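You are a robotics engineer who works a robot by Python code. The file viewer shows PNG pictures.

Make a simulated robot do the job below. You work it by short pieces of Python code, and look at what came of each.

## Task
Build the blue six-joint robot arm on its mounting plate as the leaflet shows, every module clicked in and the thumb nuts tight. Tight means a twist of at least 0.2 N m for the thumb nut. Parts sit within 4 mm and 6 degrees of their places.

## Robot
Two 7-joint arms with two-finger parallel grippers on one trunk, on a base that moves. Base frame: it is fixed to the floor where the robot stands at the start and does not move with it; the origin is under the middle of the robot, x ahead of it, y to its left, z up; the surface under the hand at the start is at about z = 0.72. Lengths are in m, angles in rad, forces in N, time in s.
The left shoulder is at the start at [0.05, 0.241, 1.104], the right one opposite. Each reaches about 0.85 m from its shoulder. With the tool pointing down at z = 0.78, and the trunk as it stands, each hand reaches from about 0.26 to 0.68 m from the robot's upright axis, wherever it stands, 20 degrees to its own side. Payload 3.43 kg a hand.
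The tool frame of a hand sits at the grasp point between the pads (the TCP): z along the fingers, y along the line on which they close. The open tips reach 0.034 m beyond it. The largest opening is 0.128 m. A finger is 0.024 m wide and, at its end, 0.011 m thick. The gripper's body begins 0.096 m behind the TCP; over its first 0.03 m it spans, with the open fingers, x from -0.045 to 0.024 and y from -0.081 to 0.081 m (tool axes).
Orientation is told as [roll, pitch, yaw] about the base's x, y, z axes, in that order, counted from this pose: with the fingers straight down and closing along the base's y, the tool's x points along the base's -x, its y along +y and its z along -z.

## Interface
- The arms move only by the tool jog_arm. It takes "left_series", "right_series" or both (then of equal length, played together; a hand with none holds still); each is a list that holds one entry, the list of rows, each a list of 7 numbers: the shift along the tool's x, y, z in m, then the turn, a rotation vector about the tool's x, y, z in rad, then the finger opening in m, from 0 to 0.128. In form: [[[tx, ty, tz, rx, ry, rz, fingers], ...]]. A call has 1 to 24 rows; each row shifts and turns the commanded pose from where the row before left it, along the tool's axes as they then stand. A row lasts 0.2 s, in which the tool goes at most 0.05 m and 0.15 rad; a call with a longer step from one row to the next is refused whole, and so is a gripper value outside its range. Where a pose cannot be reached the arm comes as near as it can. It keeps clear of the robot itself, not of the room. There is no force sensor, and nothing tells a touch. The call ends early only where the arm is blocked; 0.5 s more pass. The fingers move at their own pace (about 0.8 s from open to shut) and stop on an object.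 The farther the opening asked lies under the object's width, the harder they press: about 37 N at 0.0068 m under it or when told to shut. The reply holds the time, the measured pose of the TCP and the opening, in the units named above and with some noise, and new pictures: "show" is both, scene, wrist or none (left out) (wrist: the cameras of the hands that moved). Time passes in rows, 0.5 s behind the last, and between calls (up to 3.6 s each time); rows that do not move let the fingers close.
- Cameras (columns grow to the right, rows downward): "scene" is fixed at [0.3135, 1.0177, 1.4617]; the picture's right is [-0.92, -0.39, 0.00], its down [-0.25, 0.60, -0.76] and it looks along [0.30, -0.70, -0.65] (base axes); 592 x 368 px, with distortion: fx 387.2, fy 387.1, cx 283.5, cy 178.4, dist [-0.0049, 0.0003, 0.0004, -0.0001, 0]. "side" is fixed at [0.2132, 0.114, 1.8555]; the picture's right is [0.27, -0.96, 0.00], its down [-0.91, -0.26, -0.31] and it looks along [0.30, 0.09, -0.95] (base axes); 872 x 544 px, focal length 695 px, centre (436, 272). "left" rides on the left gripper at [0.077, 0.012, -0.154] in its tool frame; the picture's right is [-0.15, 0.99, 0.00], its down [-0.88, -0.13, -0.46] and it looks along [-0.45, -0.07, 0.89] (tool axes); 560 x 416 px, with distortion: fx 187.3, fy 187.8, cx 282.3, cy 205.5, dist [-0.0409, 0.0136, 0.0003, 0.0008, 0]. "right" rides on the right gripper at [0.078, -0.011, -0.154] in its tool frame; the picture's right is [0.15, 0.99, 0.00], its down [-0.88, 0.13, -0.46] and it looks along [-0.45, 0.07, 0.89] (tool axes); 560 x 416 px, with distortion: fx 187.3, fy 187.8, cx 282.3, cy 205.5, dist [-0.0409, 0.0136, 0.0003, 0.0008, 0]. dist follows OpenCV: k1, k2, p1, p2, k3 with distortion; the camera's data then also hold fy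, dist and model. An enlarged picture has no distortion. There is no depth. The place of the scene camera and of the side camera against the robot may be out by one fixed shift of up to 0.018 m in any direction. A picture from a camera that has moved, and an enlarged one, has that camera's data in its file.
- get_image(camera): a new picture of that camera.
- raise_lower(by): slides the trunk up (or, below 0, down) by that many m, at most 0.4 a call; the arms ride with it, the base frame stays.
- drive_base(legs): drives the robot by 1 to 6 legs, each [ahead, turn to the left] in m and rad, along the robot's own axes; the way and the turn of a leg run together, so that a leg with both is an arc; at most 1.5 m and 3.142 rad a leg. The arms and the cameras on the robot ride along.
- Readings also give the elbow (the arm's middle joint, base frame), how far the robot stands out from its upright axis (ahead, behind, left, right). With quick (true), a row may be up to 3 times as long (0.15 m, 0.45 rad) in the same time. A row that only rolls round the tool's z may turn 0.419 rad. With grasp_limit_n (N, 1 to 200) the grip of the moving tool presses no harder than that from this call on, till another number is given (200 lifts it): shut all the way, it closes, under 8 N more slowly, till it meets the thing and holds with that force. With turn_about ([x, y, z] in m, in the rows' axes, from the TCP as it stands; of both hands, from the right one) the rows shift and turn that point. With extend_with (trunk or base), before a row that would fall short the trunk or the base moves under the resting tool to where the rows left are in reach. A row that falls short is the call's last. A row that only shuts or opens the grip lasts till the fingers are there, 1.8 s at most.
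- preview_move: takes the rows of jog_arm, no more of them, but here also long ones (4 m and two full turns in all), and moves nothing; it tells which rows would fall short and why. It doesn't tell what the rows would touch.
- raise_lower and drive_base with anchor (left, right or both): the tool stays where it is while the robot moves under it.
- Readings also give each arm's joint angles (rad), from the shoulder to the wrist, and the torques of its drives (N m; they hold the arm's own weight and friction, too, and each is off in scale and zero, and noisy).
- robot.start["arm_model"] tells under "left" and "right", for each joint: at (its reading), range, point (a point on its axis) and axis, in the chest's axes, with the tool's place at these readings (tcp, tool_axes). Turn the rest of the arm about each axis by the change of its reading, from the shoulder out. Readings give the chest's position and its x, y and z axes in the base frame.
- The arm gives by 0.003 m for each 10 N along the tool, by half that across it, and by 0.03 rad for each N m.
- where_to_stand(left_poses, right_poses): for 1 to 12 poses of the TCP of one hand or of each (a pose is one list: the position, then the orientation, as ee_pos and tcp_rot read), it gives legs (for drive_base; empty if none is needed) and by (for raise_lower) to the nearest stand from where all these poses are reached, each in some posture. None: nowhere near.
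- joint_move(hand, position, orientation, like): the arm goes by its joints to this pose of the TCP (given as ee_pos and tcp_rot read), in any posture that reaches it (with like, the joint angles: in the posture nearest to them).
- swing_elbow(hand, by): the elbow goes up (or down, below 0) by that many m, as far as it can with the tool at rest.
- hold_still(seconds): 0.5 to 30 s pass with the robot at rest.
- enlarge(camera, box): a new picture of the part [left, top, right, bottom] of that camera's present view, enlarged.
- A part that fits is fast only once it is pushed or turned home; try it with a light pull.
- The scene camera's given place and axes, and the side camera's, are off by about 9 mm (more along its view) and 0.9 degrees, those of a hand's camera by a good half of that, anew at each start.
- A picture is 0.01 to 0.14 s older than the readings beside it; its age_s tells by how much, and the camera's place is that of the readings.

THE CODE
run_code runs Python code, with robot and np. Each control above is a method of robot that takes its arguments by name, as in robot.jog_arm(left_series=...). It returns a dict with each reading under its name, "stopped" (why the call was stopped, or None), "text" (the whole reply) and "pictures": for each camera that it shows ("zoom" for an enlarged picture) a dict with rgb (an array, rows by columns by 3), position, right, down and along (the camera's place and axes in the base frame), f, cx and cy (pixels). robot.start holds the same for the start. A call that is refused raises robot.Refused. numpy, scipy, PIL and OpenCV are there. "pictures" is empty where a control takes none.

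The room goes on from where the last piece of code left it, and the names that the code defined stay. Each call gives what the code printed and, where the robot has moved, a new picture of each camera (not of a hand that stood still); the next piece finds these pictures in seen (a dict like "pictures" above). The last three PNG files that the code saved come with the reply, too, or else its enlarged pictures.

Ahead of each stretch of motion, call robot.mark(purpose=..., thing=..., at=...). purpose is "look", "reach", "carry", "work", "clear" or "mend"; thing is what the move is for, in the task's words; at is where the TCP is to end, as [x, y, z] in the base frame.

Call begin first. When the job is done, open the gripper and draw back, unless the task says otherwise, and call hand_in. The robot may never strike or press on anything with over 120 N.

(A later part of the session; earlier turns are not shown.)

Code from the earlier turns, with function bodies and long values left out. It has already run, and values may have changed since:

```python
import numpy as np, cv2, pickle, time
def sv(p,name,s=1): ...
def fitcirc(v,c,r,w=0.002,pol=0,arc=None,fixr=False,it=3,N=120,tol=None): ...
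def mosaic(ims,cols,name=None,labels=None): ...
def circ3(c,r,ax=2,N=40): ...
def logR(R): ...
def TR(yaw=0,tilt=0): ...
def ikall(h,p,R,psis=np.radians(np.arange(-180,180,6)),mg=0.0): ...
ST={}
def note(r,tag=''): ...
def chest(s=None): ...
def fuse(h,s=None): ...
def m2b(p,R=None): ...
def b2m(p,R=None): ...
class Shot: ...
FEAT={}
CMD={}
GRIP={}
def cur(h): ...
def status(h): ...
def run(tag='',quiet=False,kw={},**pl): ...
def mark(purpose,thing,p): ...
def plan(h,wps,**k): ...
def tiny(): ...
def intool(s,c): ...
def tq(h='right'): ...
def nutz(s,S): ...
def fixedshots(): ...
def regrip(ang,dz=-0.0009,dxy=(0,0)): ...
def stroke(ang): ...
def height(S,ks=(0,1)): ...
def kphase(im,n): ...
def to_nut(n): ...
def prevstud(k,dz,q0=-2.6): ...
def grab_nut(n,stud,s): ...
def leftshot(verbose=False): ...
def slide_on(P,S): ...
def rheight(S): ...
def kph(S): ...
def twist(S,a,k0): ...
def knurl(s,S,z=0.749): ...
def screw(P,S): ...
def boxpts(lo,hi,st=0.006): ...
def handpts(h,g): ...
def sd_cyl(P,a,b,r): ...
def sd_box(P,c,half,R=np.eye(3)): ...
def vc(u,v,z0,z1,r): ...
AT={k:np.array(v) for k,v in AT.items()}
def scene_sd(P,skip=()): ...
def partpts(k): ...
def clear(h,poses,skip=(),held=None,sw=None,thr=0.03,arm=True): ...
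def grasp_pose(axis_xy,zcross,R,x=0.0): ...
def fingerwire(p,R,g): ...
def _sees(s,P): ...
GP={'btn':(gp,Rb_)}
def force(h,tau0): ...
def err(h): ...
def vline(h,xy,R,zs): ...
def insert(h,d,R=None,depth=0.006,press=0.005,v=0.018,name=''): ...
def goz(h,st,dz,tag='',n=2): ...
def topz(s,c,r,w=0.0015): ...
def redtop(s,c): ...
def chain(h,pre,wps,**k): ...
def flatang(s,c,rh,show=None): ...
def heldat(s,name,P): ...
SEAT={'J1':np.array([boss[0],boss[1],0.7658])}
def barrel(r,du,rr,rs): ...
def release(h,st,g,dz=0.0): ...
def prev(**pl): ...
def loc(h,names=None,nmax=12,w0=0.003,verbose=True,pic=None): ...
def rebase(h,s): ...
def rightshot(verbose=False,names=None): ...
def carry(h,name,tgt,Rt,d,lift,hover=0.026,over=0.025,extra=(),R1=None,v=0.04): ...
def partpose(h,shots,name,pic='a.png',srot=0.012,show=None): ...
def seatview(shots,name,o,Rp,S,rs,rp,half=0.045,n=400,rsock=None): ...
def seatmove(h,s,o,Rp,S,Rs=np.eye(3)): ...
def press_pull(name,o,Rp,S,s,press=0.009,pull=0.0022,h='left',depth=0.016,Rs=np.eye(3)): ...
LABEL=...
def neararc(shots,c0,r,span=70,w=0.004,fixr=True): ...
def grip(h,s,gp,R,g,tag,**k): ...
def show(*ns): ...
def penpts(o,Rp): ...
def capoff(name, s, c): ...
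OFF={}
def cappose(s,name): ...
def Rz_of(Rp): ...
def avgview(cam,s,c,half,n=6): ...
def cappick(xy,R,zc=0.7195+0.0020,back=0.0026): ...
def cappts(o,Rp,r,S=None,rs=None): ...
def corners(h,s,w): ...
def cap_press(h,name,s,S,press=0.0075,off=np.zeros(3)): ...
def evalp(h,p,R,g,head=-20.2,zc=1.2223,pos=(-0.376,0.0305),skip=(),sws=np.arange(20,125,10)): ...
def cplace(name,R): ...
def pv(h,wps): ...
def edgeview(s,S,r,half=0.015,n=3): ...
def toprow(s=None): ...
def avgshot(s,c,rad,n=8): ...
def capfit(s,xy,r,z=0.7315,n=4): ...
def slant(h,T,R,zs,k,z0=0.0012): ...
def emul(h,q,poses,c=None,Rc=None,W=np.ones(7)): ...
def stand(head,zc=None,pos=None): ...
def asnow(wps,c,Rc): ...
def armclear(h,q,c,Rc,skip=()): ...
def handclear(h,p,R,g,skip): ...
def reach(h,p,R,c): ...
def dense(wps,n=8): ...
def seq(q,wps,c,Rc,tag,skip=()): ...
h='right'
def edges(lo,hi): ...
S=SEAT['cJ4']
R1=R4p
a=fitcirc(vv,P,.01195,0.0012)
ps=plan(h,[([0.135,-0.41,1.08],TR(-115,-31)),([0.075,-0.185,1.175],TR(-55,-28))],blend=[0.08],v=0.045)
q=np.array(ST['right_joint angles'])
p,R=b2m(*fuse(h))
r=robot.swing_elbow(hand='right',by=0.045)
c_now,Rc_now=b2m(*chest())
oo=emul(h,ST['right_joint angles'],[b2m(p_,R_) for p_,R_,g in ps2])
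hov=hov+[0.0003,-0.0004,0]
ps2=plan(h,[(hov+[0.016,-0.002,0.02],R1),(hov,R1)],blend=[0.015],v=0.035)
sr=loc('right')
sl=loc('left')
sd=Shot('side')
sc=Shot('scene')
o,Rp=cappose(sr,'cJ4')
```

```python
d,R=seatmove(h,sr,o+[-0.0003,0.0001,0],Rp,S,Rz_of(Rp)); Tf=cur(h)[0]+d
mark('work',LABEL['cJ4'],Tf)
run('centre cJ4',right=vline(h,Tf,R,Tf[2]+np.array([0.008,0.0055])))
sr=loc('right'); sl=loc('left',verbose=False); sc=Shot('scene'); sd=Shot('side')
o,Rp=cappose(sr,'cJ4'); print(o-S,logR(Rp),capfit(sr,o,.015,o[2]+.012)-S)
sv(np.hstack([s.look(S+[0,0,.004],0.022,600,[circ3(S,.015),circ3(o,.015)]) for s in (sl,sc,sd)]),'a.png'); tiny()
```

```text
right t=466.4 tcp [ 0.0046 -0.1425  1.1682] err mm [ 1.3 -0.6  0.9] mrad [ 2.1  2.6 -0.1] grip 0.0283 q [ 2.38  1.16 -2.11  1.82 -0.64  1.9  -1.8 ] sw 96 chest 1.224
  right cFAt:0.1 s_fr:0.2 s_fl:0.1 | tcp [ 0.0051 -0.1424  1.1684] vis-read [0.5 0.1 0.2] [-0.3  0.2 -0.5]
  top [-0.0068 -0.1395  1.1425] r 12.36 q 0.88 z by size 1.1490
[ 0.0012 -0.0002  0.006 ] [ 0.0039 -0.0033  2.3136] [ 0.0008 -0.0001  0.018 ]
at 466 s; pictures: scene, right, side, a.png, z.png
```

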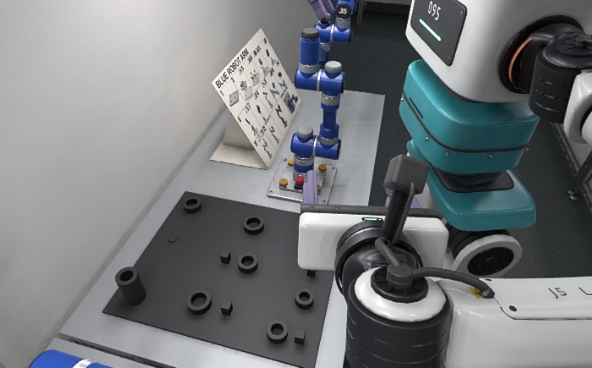

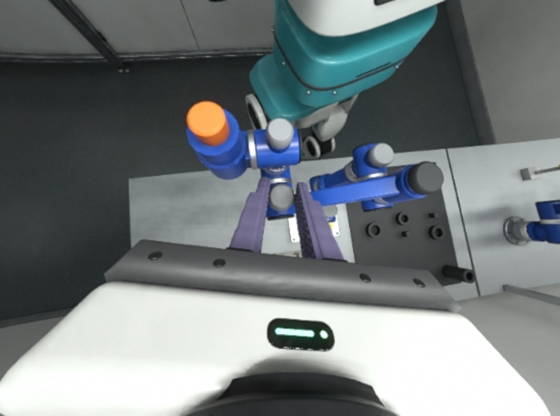

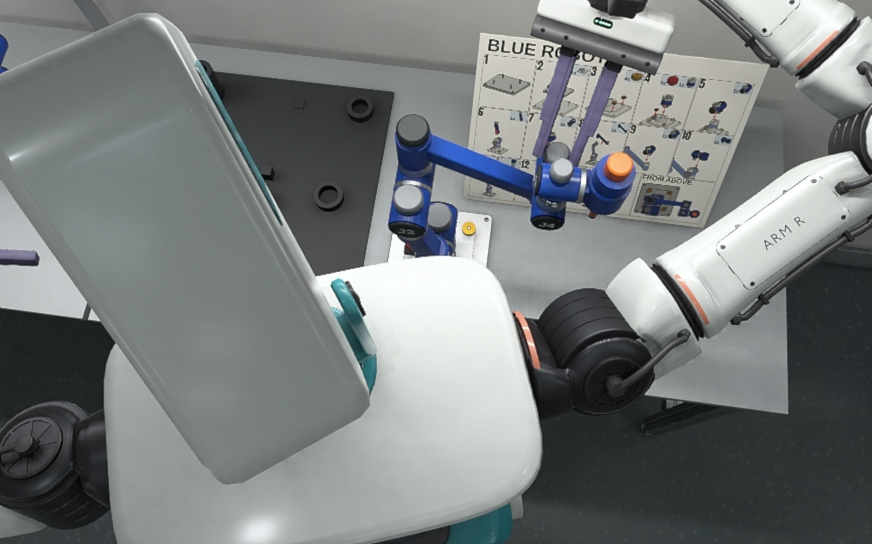

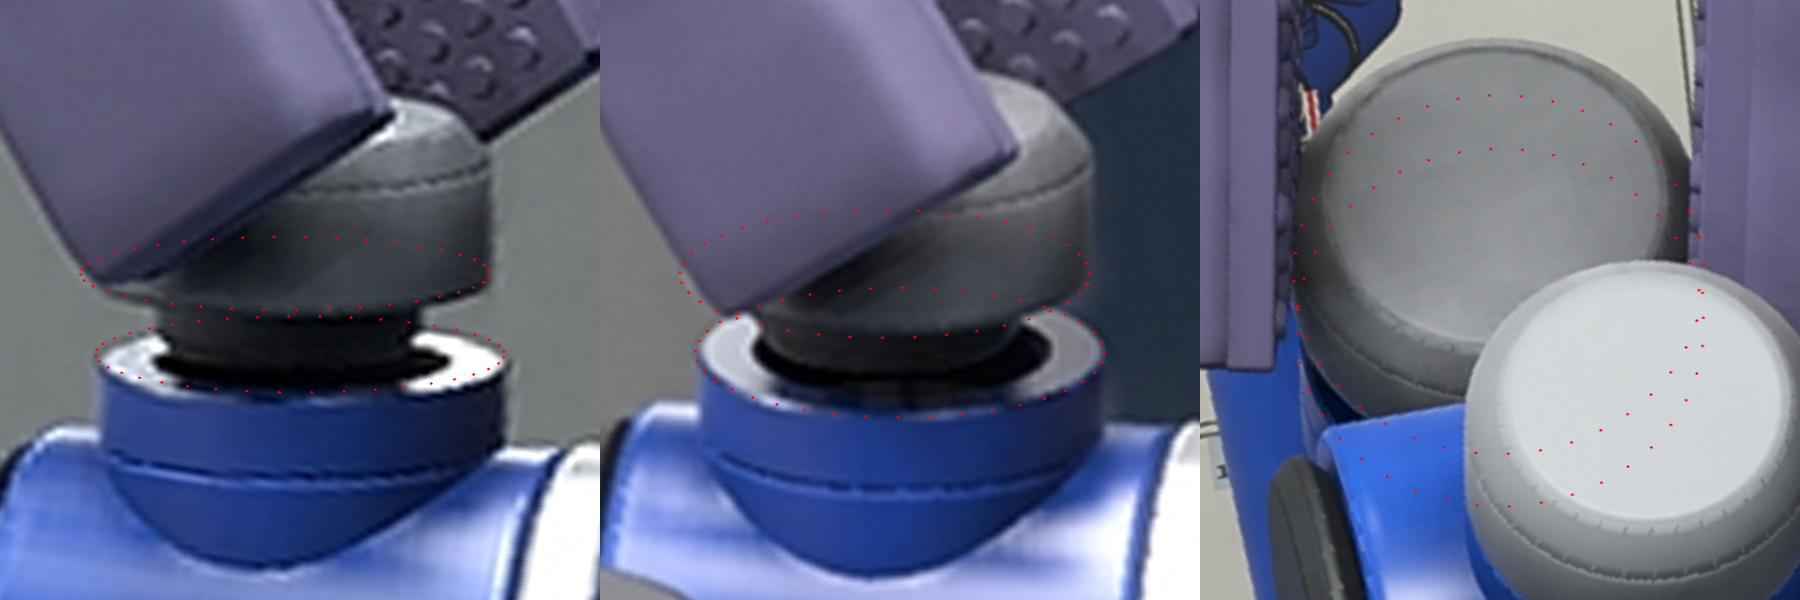

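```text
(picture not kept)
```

```python
for s in (sd,sr):
    out=[]
    for P,r in ((S+[0.001,0,0.018],.0122),(SEAT['cJ5']+[0,0,.012],.0092),(SEAT['pen']+[0,0,.018],.0112)):
        v=avgshot(s,P,r+0.006,3); v['rgb']=v['rgb'].astype(np.uint8); c=fitcirc(v,P,r,0.0013); out.append((np.round((c[0]-P)[:2]*1e3,2).tolist(),round(c[1]*1e3,2),round(c[2],2)))
    print(s.cam,out)
tiny()
```

```text
side [([-0.01, 0.15], np.float64(12.5), np.float64(0.61)), ([0.53, -0.19], np.float64(9.7), np.float64(0.65)), ([0.59, -0.42], np.float64(11.21), np.float64(0.66))]
right [([-0.21, -0.12], np.float64(12.37), np.float64(0.9)), ([-0.02, -0.2], np.float64(9.83), np.float64(0.62)), ([1.79, 0.07], np.float64(12.76), np.float64(0.98))]
at 466 s; pictures: z.png
```

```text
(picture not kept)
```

```python
Tf=Tf+[-0.0009,-0.00025,-0.0004]; e0=err(h); tau=np.array(ST[h+'_joint torques']); st=(Tf,R,e0,tau)
mark('work',LABEL['cJ4'],Tf)
run('press cJ4',right=slant(h,Tf,R,[0.0042,0.0025,0.001,-0.0008,-0.003,-0.0055,-0.008],(-0.04,0.06)))
print('err change',np.round((err(h)-e0)*1e3,1),'force',np.round(force(h,tau),1),'hand from seat %.1f'%(((err(h)-e0)[2]-0.008)*1e3))
sl=loc('left',verbose=False); sc=Shot('scene')
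sv(np.hstack([sl.look(S+[0,0,.004],0.022,600),edgeview(sl,S,.015),sc.look(S+[0,0,.004],0.022,600)]),'a.png'); tiny()
```

```text
right t=467.9 tcp [ 0.003  -0.1431  1.1618] err mm [ 1.  -1.5  8.4] mrad [2.2 2.8 1. ] grip 0.0283 q [ 2.37  1.17 -2.11  1.84 -0.65  1.88 -1.81] sw 95 chest 1.225
err change [-0.3 -0.9  7.5] force [ -2.3   5.3 -18.5] hand from seat -0.5
at 468 s; pictures: scene, right, side, a.png, z.png
```

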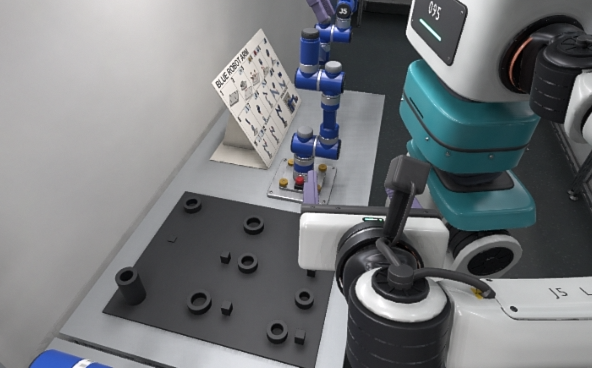

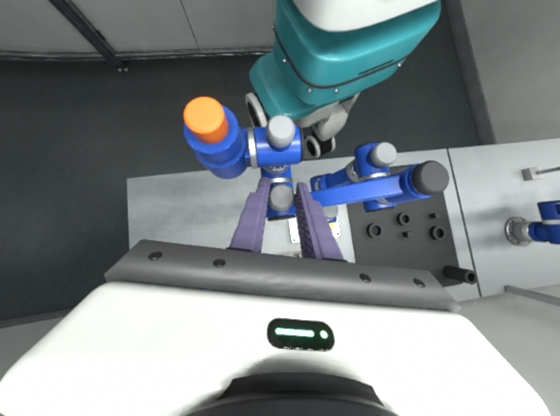

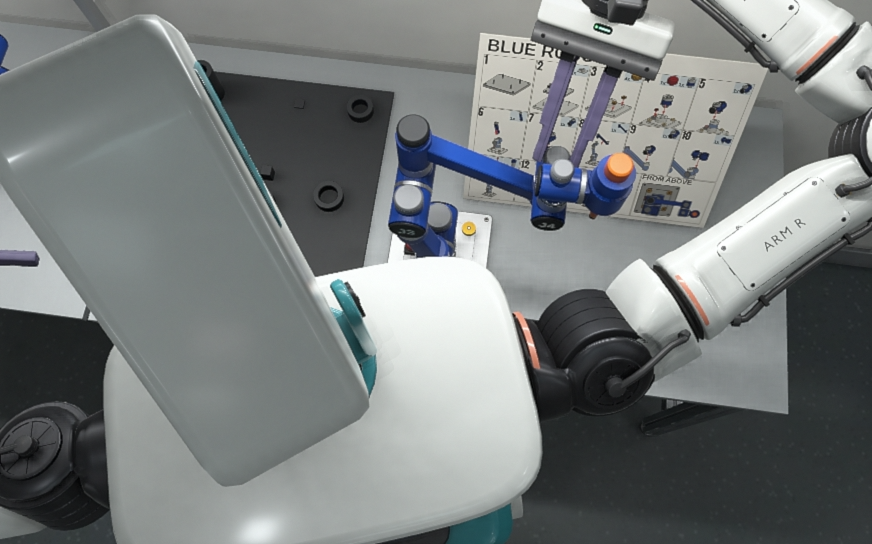

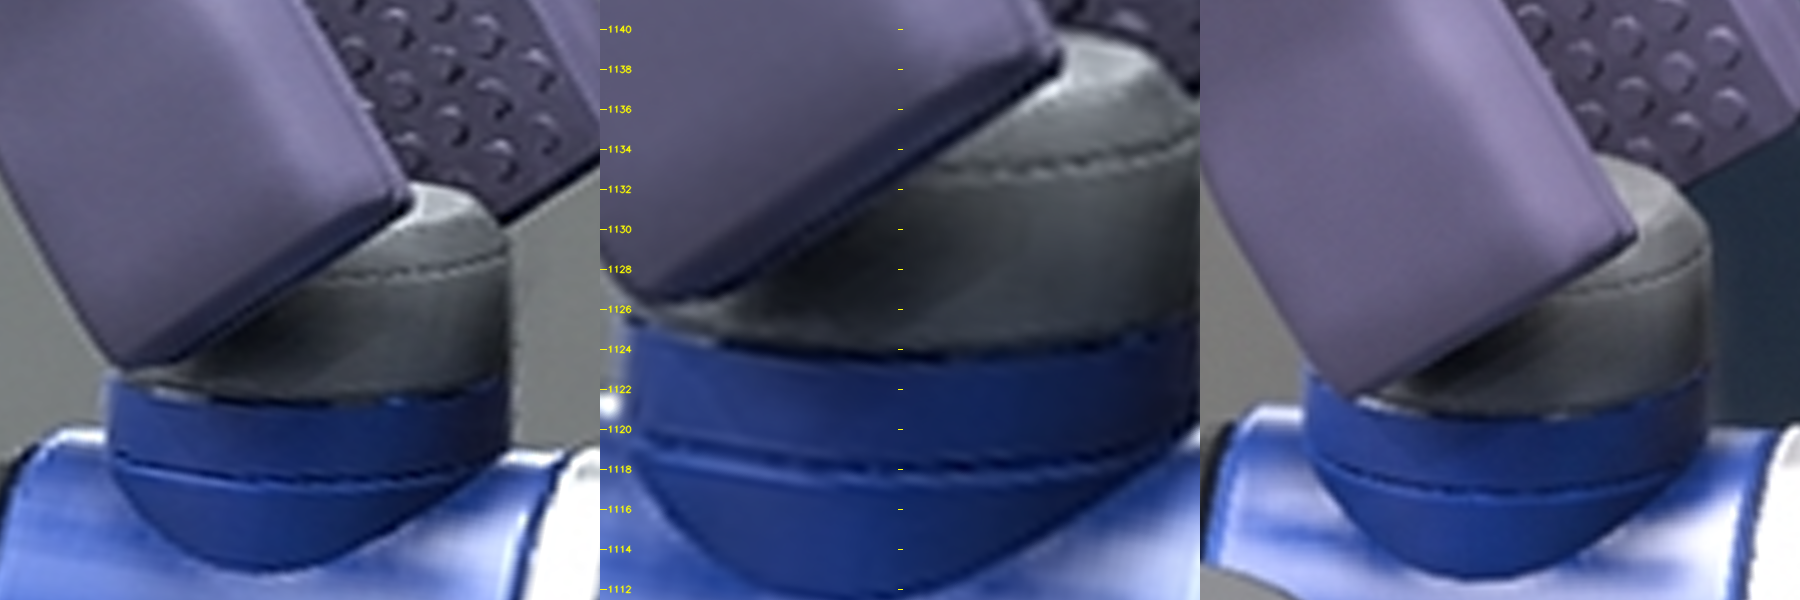

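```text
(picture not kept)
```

```python
mark('work',LABEL['cJ4'],Tf+[0,0,0.001])
goz(h,st,0.0012,'pull',3); status(h)
sl=loc('left',verbose=False); sc=Shot('scene')
sv(np.hstack([sl.look(S+[0,0,.004],0.022,600),edgeview(sl,S,.015),sc.look(S+[0,0,.004],0.022,600)]),'a.png'); tiny()
```

```text
pull dz 1.2: tcp at 0.5 mm from seat, err change mm [-0.2  0.4 -0.7] force [0.1 0.5 3.1] grip 0.0283
right t=468.7 tcp [ 0.0035 -0.1423  1.1627] err mm [ 1.2 -0.2  0.2] mrad [ 3.2  0.8 -2. ] grip 0.0283 q [ 2.37  1.17 -2.1   1.84 -0.65  1.89 -1.8 ] sw 95 chest 1.225
at 469 s; pictures: scene, side, a.png, z.png
```

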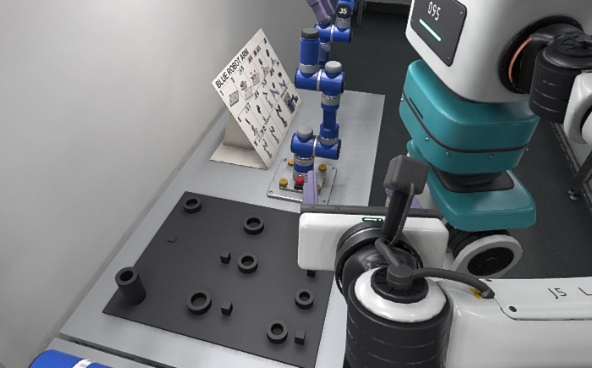

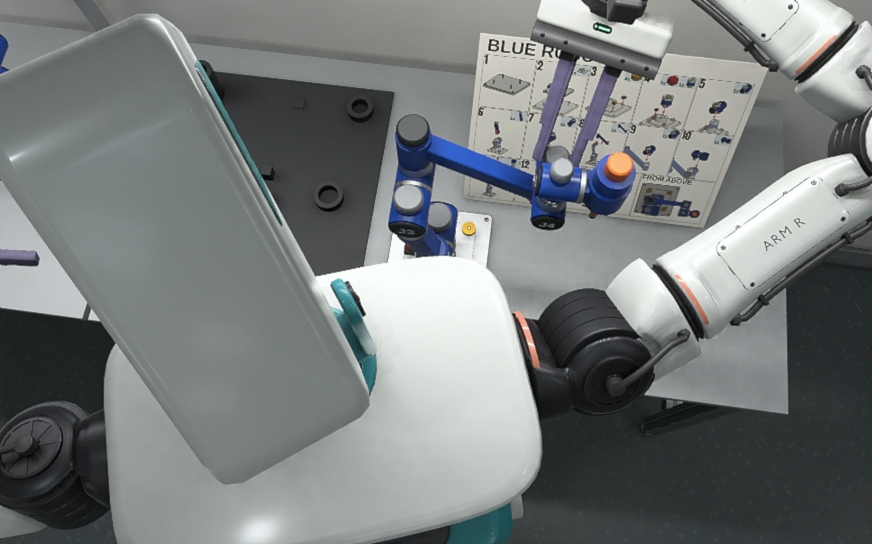

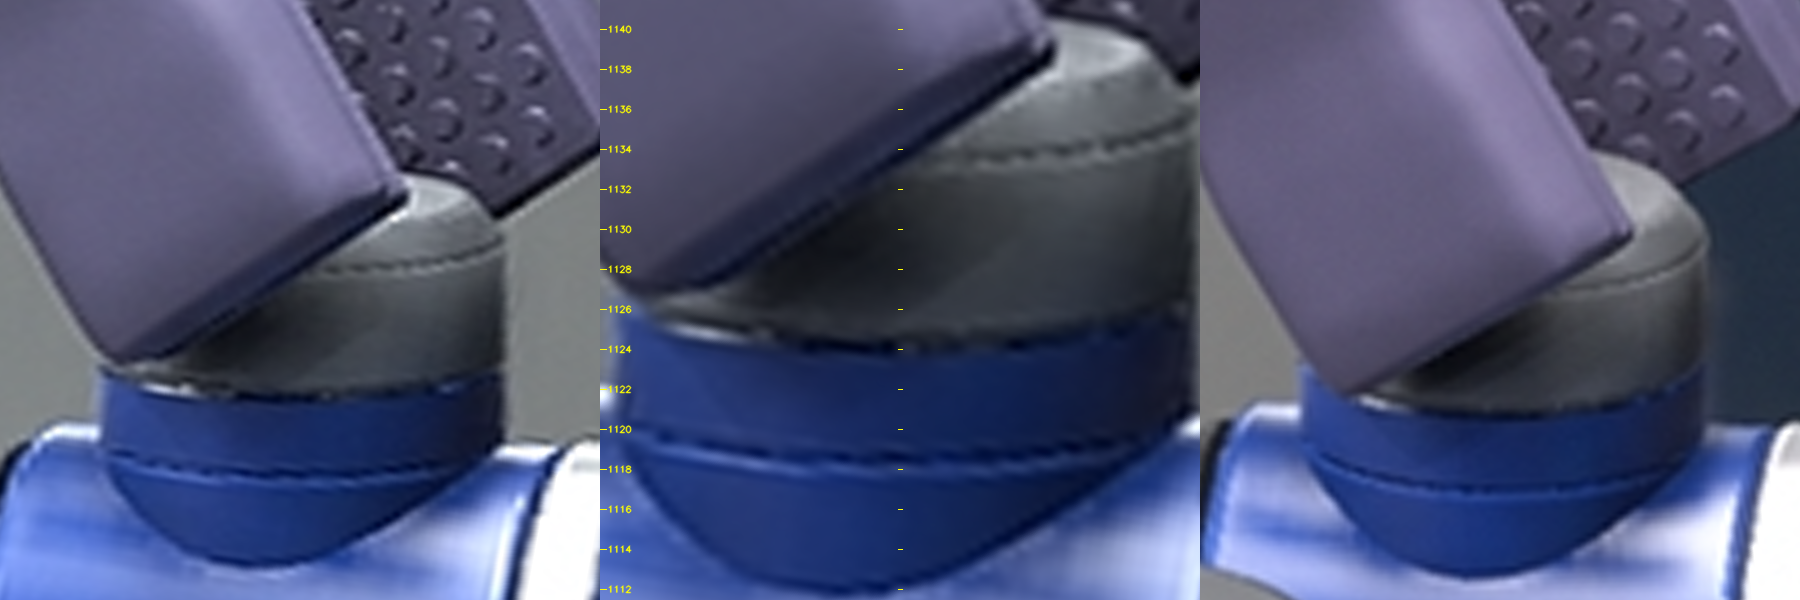

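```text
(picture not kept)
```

```python
pre=release(h,st,0.040,-0.0002); AT['cJ4']=SEAT['cJ4'].copy()
PR=np.array([0.10,-0.33,1.13]); RR=TR(-80,-42)
ps=chain(h,pre,[(Tf+[0.035,-0.008,0.02],R,0.04),([0.085,-0.20,1.17],TR(-45,-34),0.09),(PR,RR,0.128)],blend=[0.02,0.05],v=0.04); print(len(ps))
prev(right=ps); clear(h,ps[2:],skip=('cJ4',),arm=False)
oo=emul(h,ST['right_joint angles'],[b2m(p_,R_) for p_,R_,g in ps]); print(np.round(oo[-1][0],2),max(y[0][5] for y in oo),min(y[0][2] for y in oo),min(armclear(h,y[0],c_now,Rc_now)[0] for y in oo))
mark('clear',LABEL['cJ4'],PR); run('release cJ4',right=ps[:2],quiet=True)
sl=loc('left',verbose=False); sv(np.hstack([sl.look(S+[0,0,.004],0.022,600),Shot('scene').look(S+[0,0,.004],0.022,600)]),'a.png'); tiny()
```

```text
14
  clear right: finger-J4 15.5@0, finger-J5 18.4@0, finger-tool 27.5@0
[ 2.53  1.72 -2.08  1.41 -0.98  1.97 -1.39] 1.9674672902080577 -2.158728697777607 (68, 'pen')
at 469 s; pictures: scene, right, side, a.png, z.png
```

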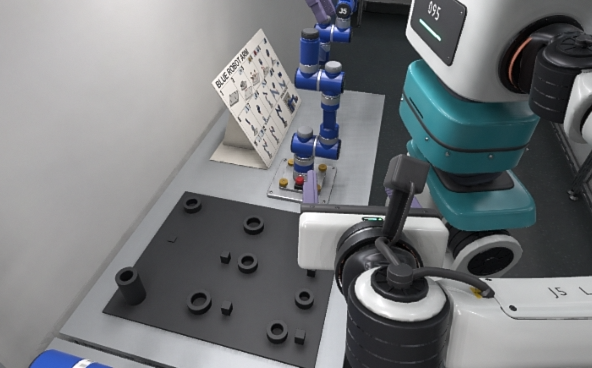

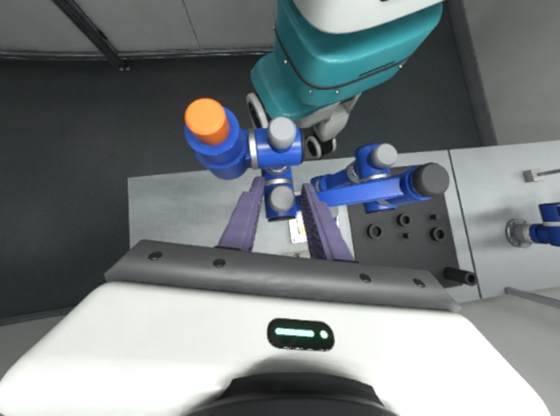

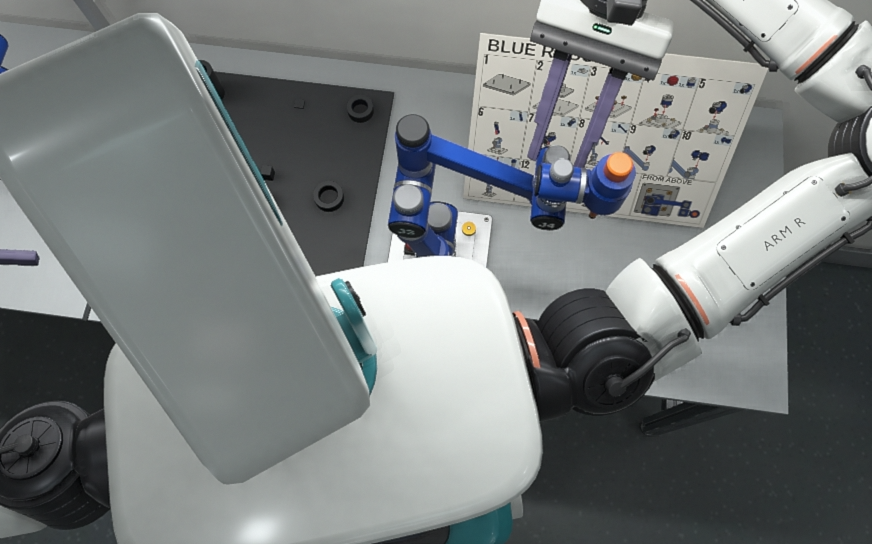

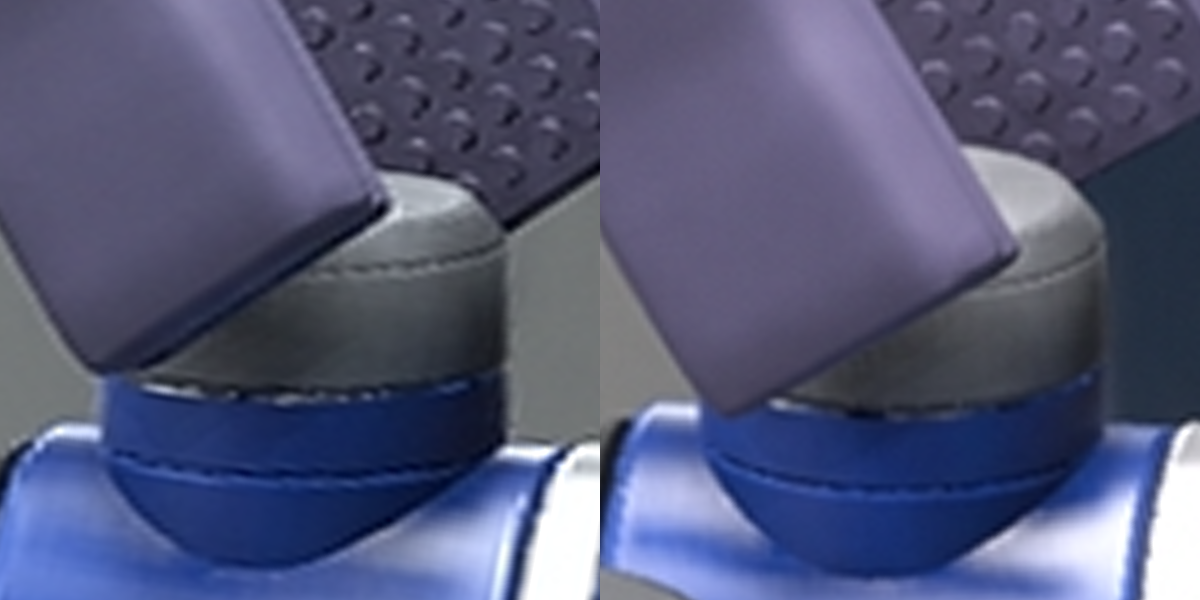

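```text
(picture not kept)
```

```python
PR=np.array([0.10,-0.33,1.13]); RR=TR(-90,-36)
ps=plan(h,[(Tf+[0.035,-0.008,0.02],R,0.04),([0.085,-0.20,1.165],TR(-50,-32),0.09),(PR,RR,0.128)],blend=[0.02,0.05],v=0.04)
prev(right=ps); clear(h,ps,skip=('cJ4',),arm=False)
mark('clear',LABEL['cJ4'],PR); run('right back',right=ps)
sr=loc('right'); sl=loc('left'); sc=Shot('scene')
items=[('cJ2',SEAT['cJ2'],.021),('cFA',SEAT['cFA'],.019),('cJ3',SEAT['cJ3'],.018),('cJ4',SEAT['cJ4'],.015),('cJ5',SEAT['cJ5'],.012),('pen',SEAT['pen'],.016)]
ims=[];lb=[]
for s in (sl,sc,sr):
    for n,S_,r in items:
        try: ims.append(s.look(S_+[0,0,.003],r*1.4,300))
        except Exception as e: ims.append(np.zeros((300,300,3),np.uint8))
        lb.append(n+' '+s.cam)
mosaic(ims,6,'a.png',lb)
items=[('btn',AT['btn'],.013),('J1',SEAT['J1'],.026),('J2',SEAT['J2'],.026),('UA',SEAT['UA'],.024),('J3',SEAT['J3'],.022),('FA',SEAT['FA'],.021),('J4',SEAT['J4'],.018),('J5',SEAT['J5'],.017),('tool',SEAT['tool'],.022)]
ims=[];lb=[]
for s in (sl,sr):
    for n,S_,r in items:
        try: ims.append(s.look(S_+[0,0,.002],r*1.35,300))
        except Exception as e: ims.append(np.zeros((300,300,3),np.uint8))
        lb.append(n+' '+s.cam)
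mosaic(ims,6,'b.png',lb); tiny()
```

```text
clear right: finger-J4 15.9@0, finger-J5 18.8@0, finger-tool 27.8@0
right t=472.6 tcp [ 0.1    -0.3303  1.1302] err mm [-0.  -0.3  0.2] mrad [2.  2.  2.4] grip 0.1281 q [ 2.48  1.78 -1.95  1.55 -1.1   1.92 -1.18] sw 61 chest 1.225
  right nutD:0.5 s_fr:0.4 nutA:0.4 s_nr:0.6 nutB:0.5 s_fl:0.3 | tcp [ 0.1007 -0.3314  1.1303] vis-read [ 0.7 -1.   0.1] [-0.5 -0.3 -0.1]
  left s_nl:0.7 nutC:0.3 nutB:0.3 s_fl:0.3 nutA:0.4 s_nr:0.6 s_fr:0.3 | tcp [-0.1586  0.4622  1.1308] vis-read [ 0.  -0.1 -0.1] [ 0.7  0.4 -0.2]
at 473 s; pictures: scene, right, side, a.png, b.png, z.png
```

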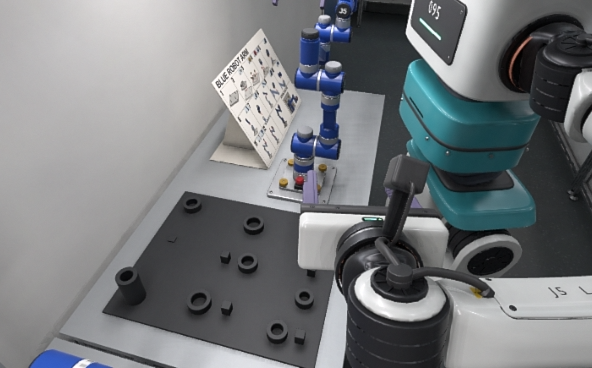

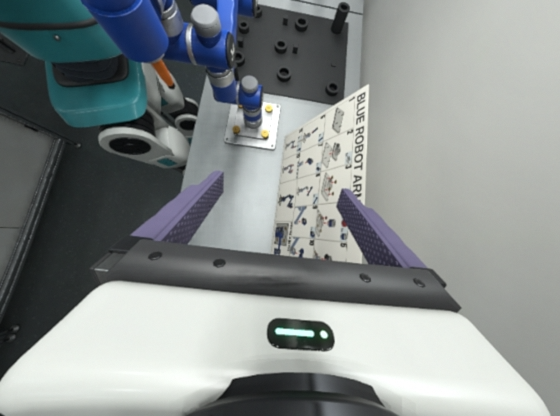

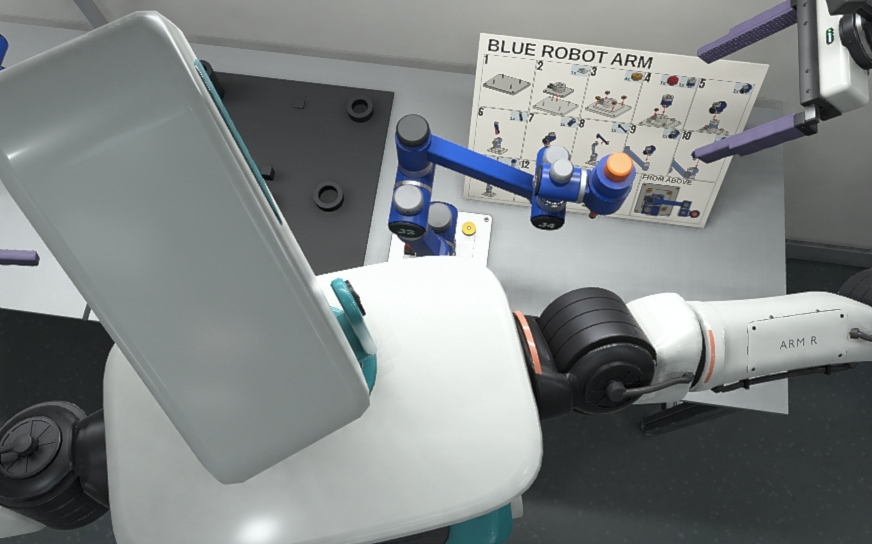

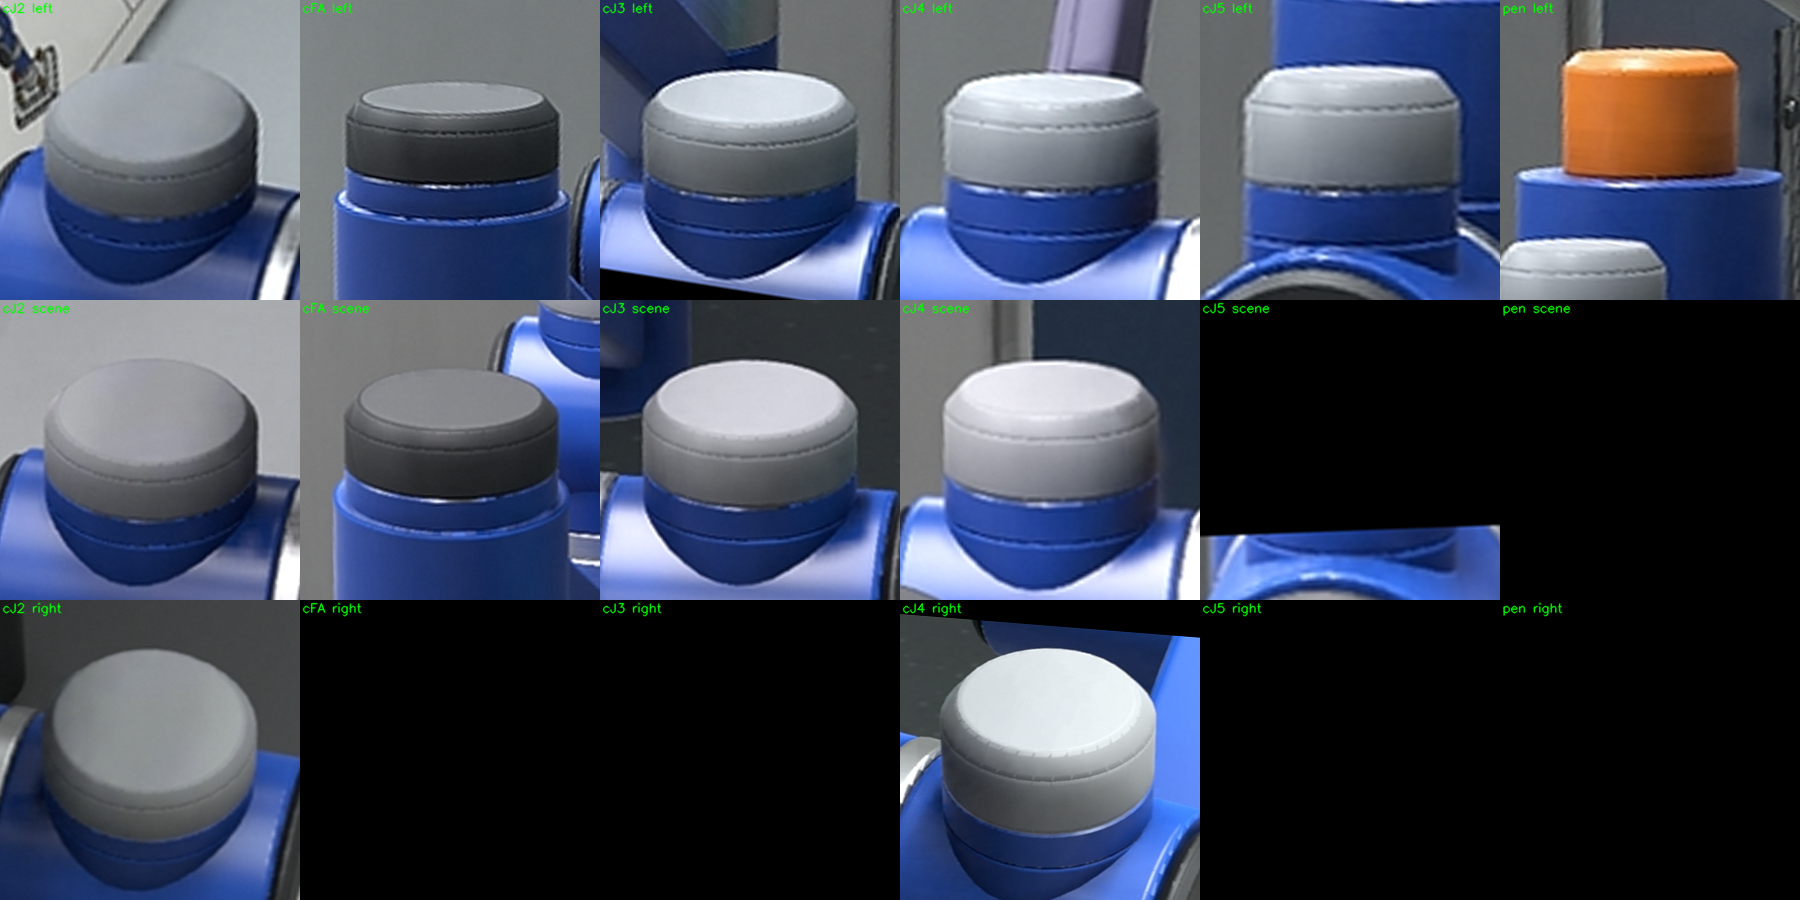

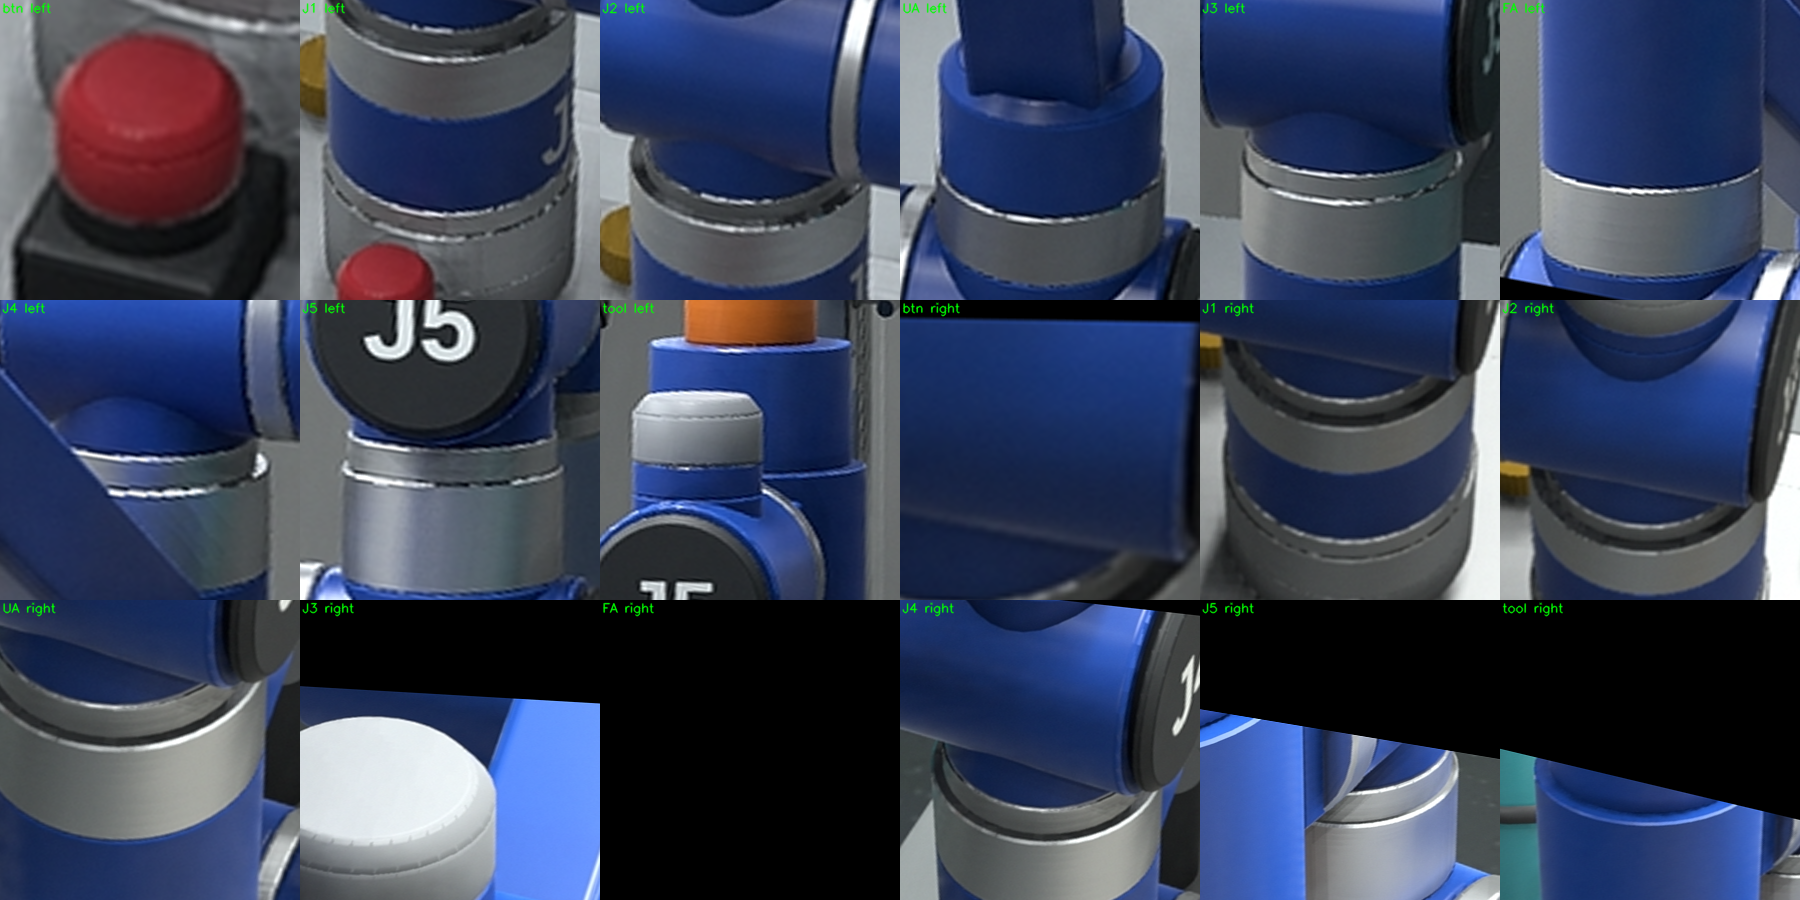

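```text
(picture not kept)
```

```python
ims=[];lb=[]
for s in (sr,sl):
    for n in ('nutA','nutB','nutC','nutD'):
        ims.append(s.look(FEAT[n][0]-[0,0,.006],0.022,300)); lb.append(n+' '+s.cam)
    ims.append(s.look([0,0,0.735],0.12,300)); lb.append('plate')
mosaic(ims,5,'a.png',lb)
ims=[edgeview(sl,SEAT[n],r,0.012,4) for n,r in (('J1',.027),('J2',.024),('UA',.024))]
sv(np.hstack(ims),'b.png')
for n in ('nutA','nutB','nutC','nutD'): print(n,FEAT[n][0],np.round((sr.circ(FEAT[n][0],FEAT[n][1],0.0015)[0]-FEAT[n][0])*1e3,1))
sd=Shot('side')
for n,r,dz in (('cFA',.0162,.0123),('cJ3',.0152,.012),('cJ5',.0092,.012),('pen',.0112,.018)): print(n,np.round((sd.circ(SEAT[n]+[0,0,dz],r,0.0015)[0]-SEAT[n])[:2]*1e3,1))
tiny(); status('left'); status('right')
```

```text
nutA [-0.0456 -0.0459  0.749 ] [-0.1  0.1  0. ]
nutB [0.0464 0.0461 0.749 ] [-0.  -0.2  0. ]
nutC [-0.0456  0.0461  0.749 ] [-0.4  1.8  0. ]
nutD [ 0.0464 -0.0459  0.749 ] [-0.1 -0.1  0. ]
cFA [-0.2  0. ]
cJ3 [-0.   0.1]
cJ5 [-0.2 -0.5]
pen [ 0.6 -0.3]
left t=472.6 tcp [-0.1586  0.4623  1.1309] err mm [-0.7 -0.7  0.6] mrad [ 0.3 -1.3  1.1] grip 0.0902 q [ 1.31  1.54 -1.32  1.6  -0.36  1.64 -1.62] sw 90 chest 1.225
right t=472.6 tcp [ 0.1    -0.3303  1.1302] err mm [-0.  -0.3  0.2] mrad [2.  2.  2.4] grip 0.1281 q [ 2.48  1.78 -1.95  1.55 -1.1   1.92 -1.18] sw 61 chest 1.225
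at 473 s; pictures: a.png, b.png, z.png
```

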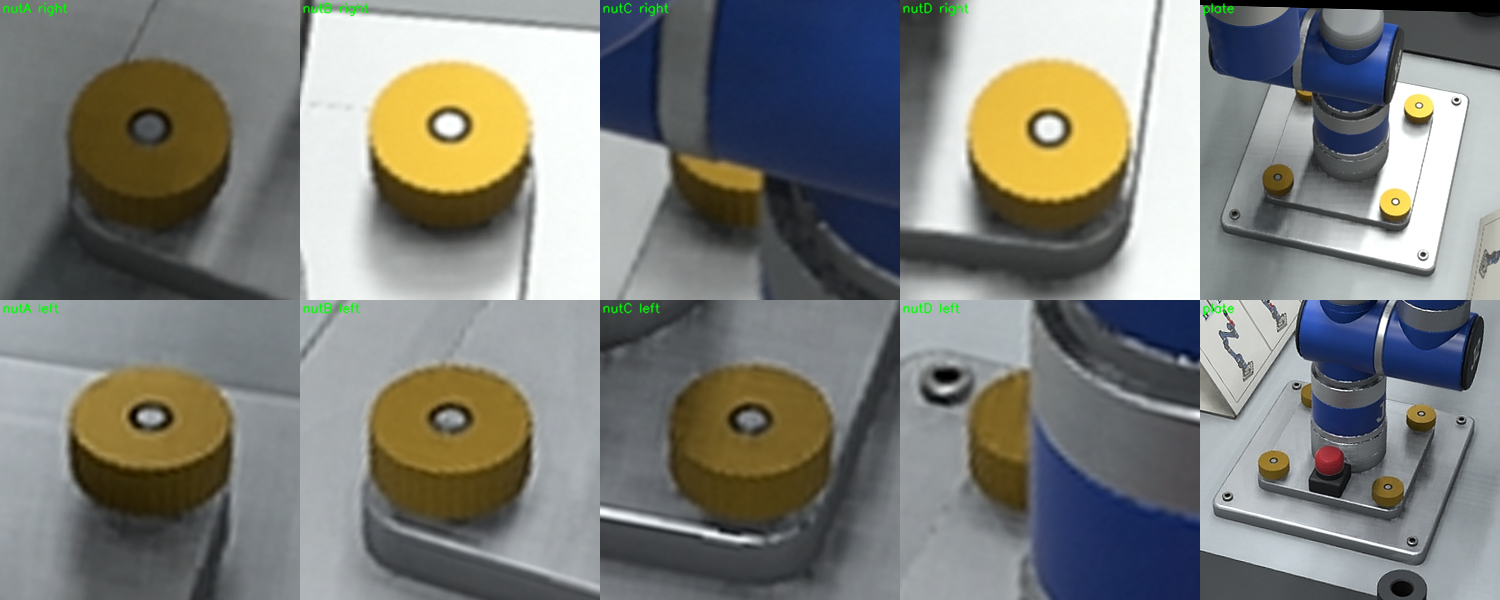

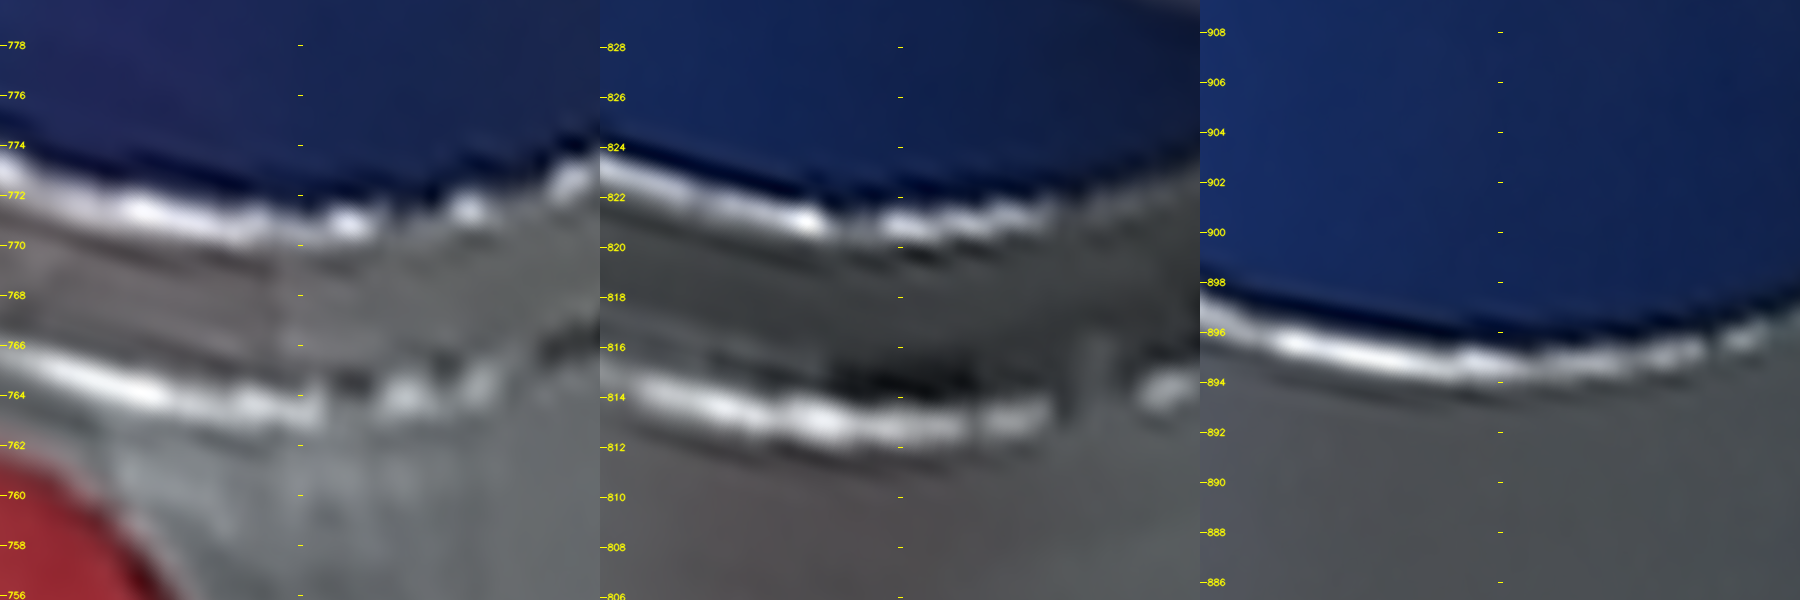

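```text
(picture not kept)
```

```python
from PIL import Image
for cam in ("scene","side"):
    r = robot.get_image(camera=cam)
    p = r["pictures"][cam]
    im = Image.fromarray(np.asarray(p["rgb"]).astype(np.uint8))
    im = im.resize((int(im.width*1.6), int(im.height*1.6)), Image.LANCZOS)
    im.save(f"final_{cam}.png")
print(r["text"][:1500])
```

```text
taken
at 473 s; pictures: final_scene.png, final_side.png
```

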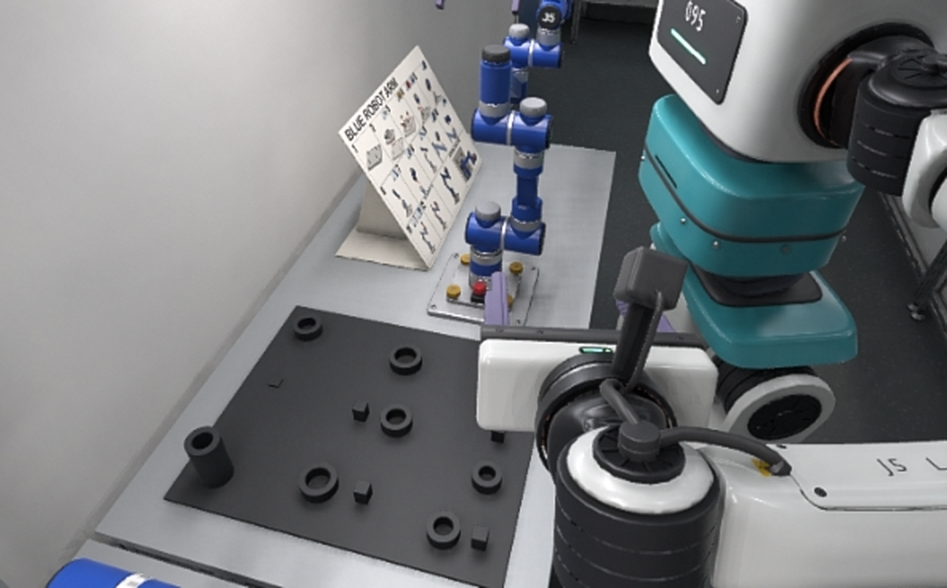

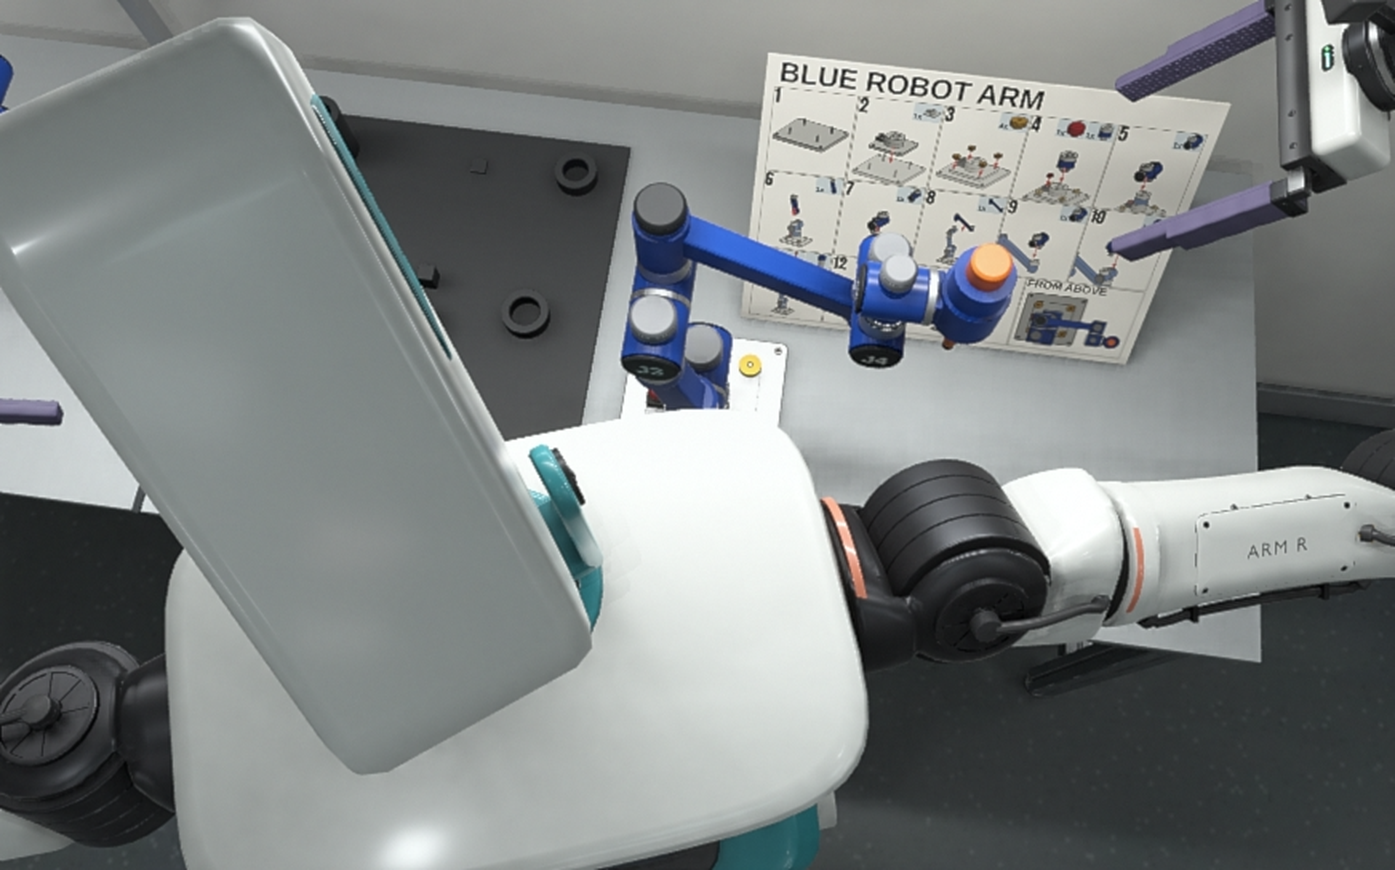

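Request:
hand_in()

```text
Handed in.
```

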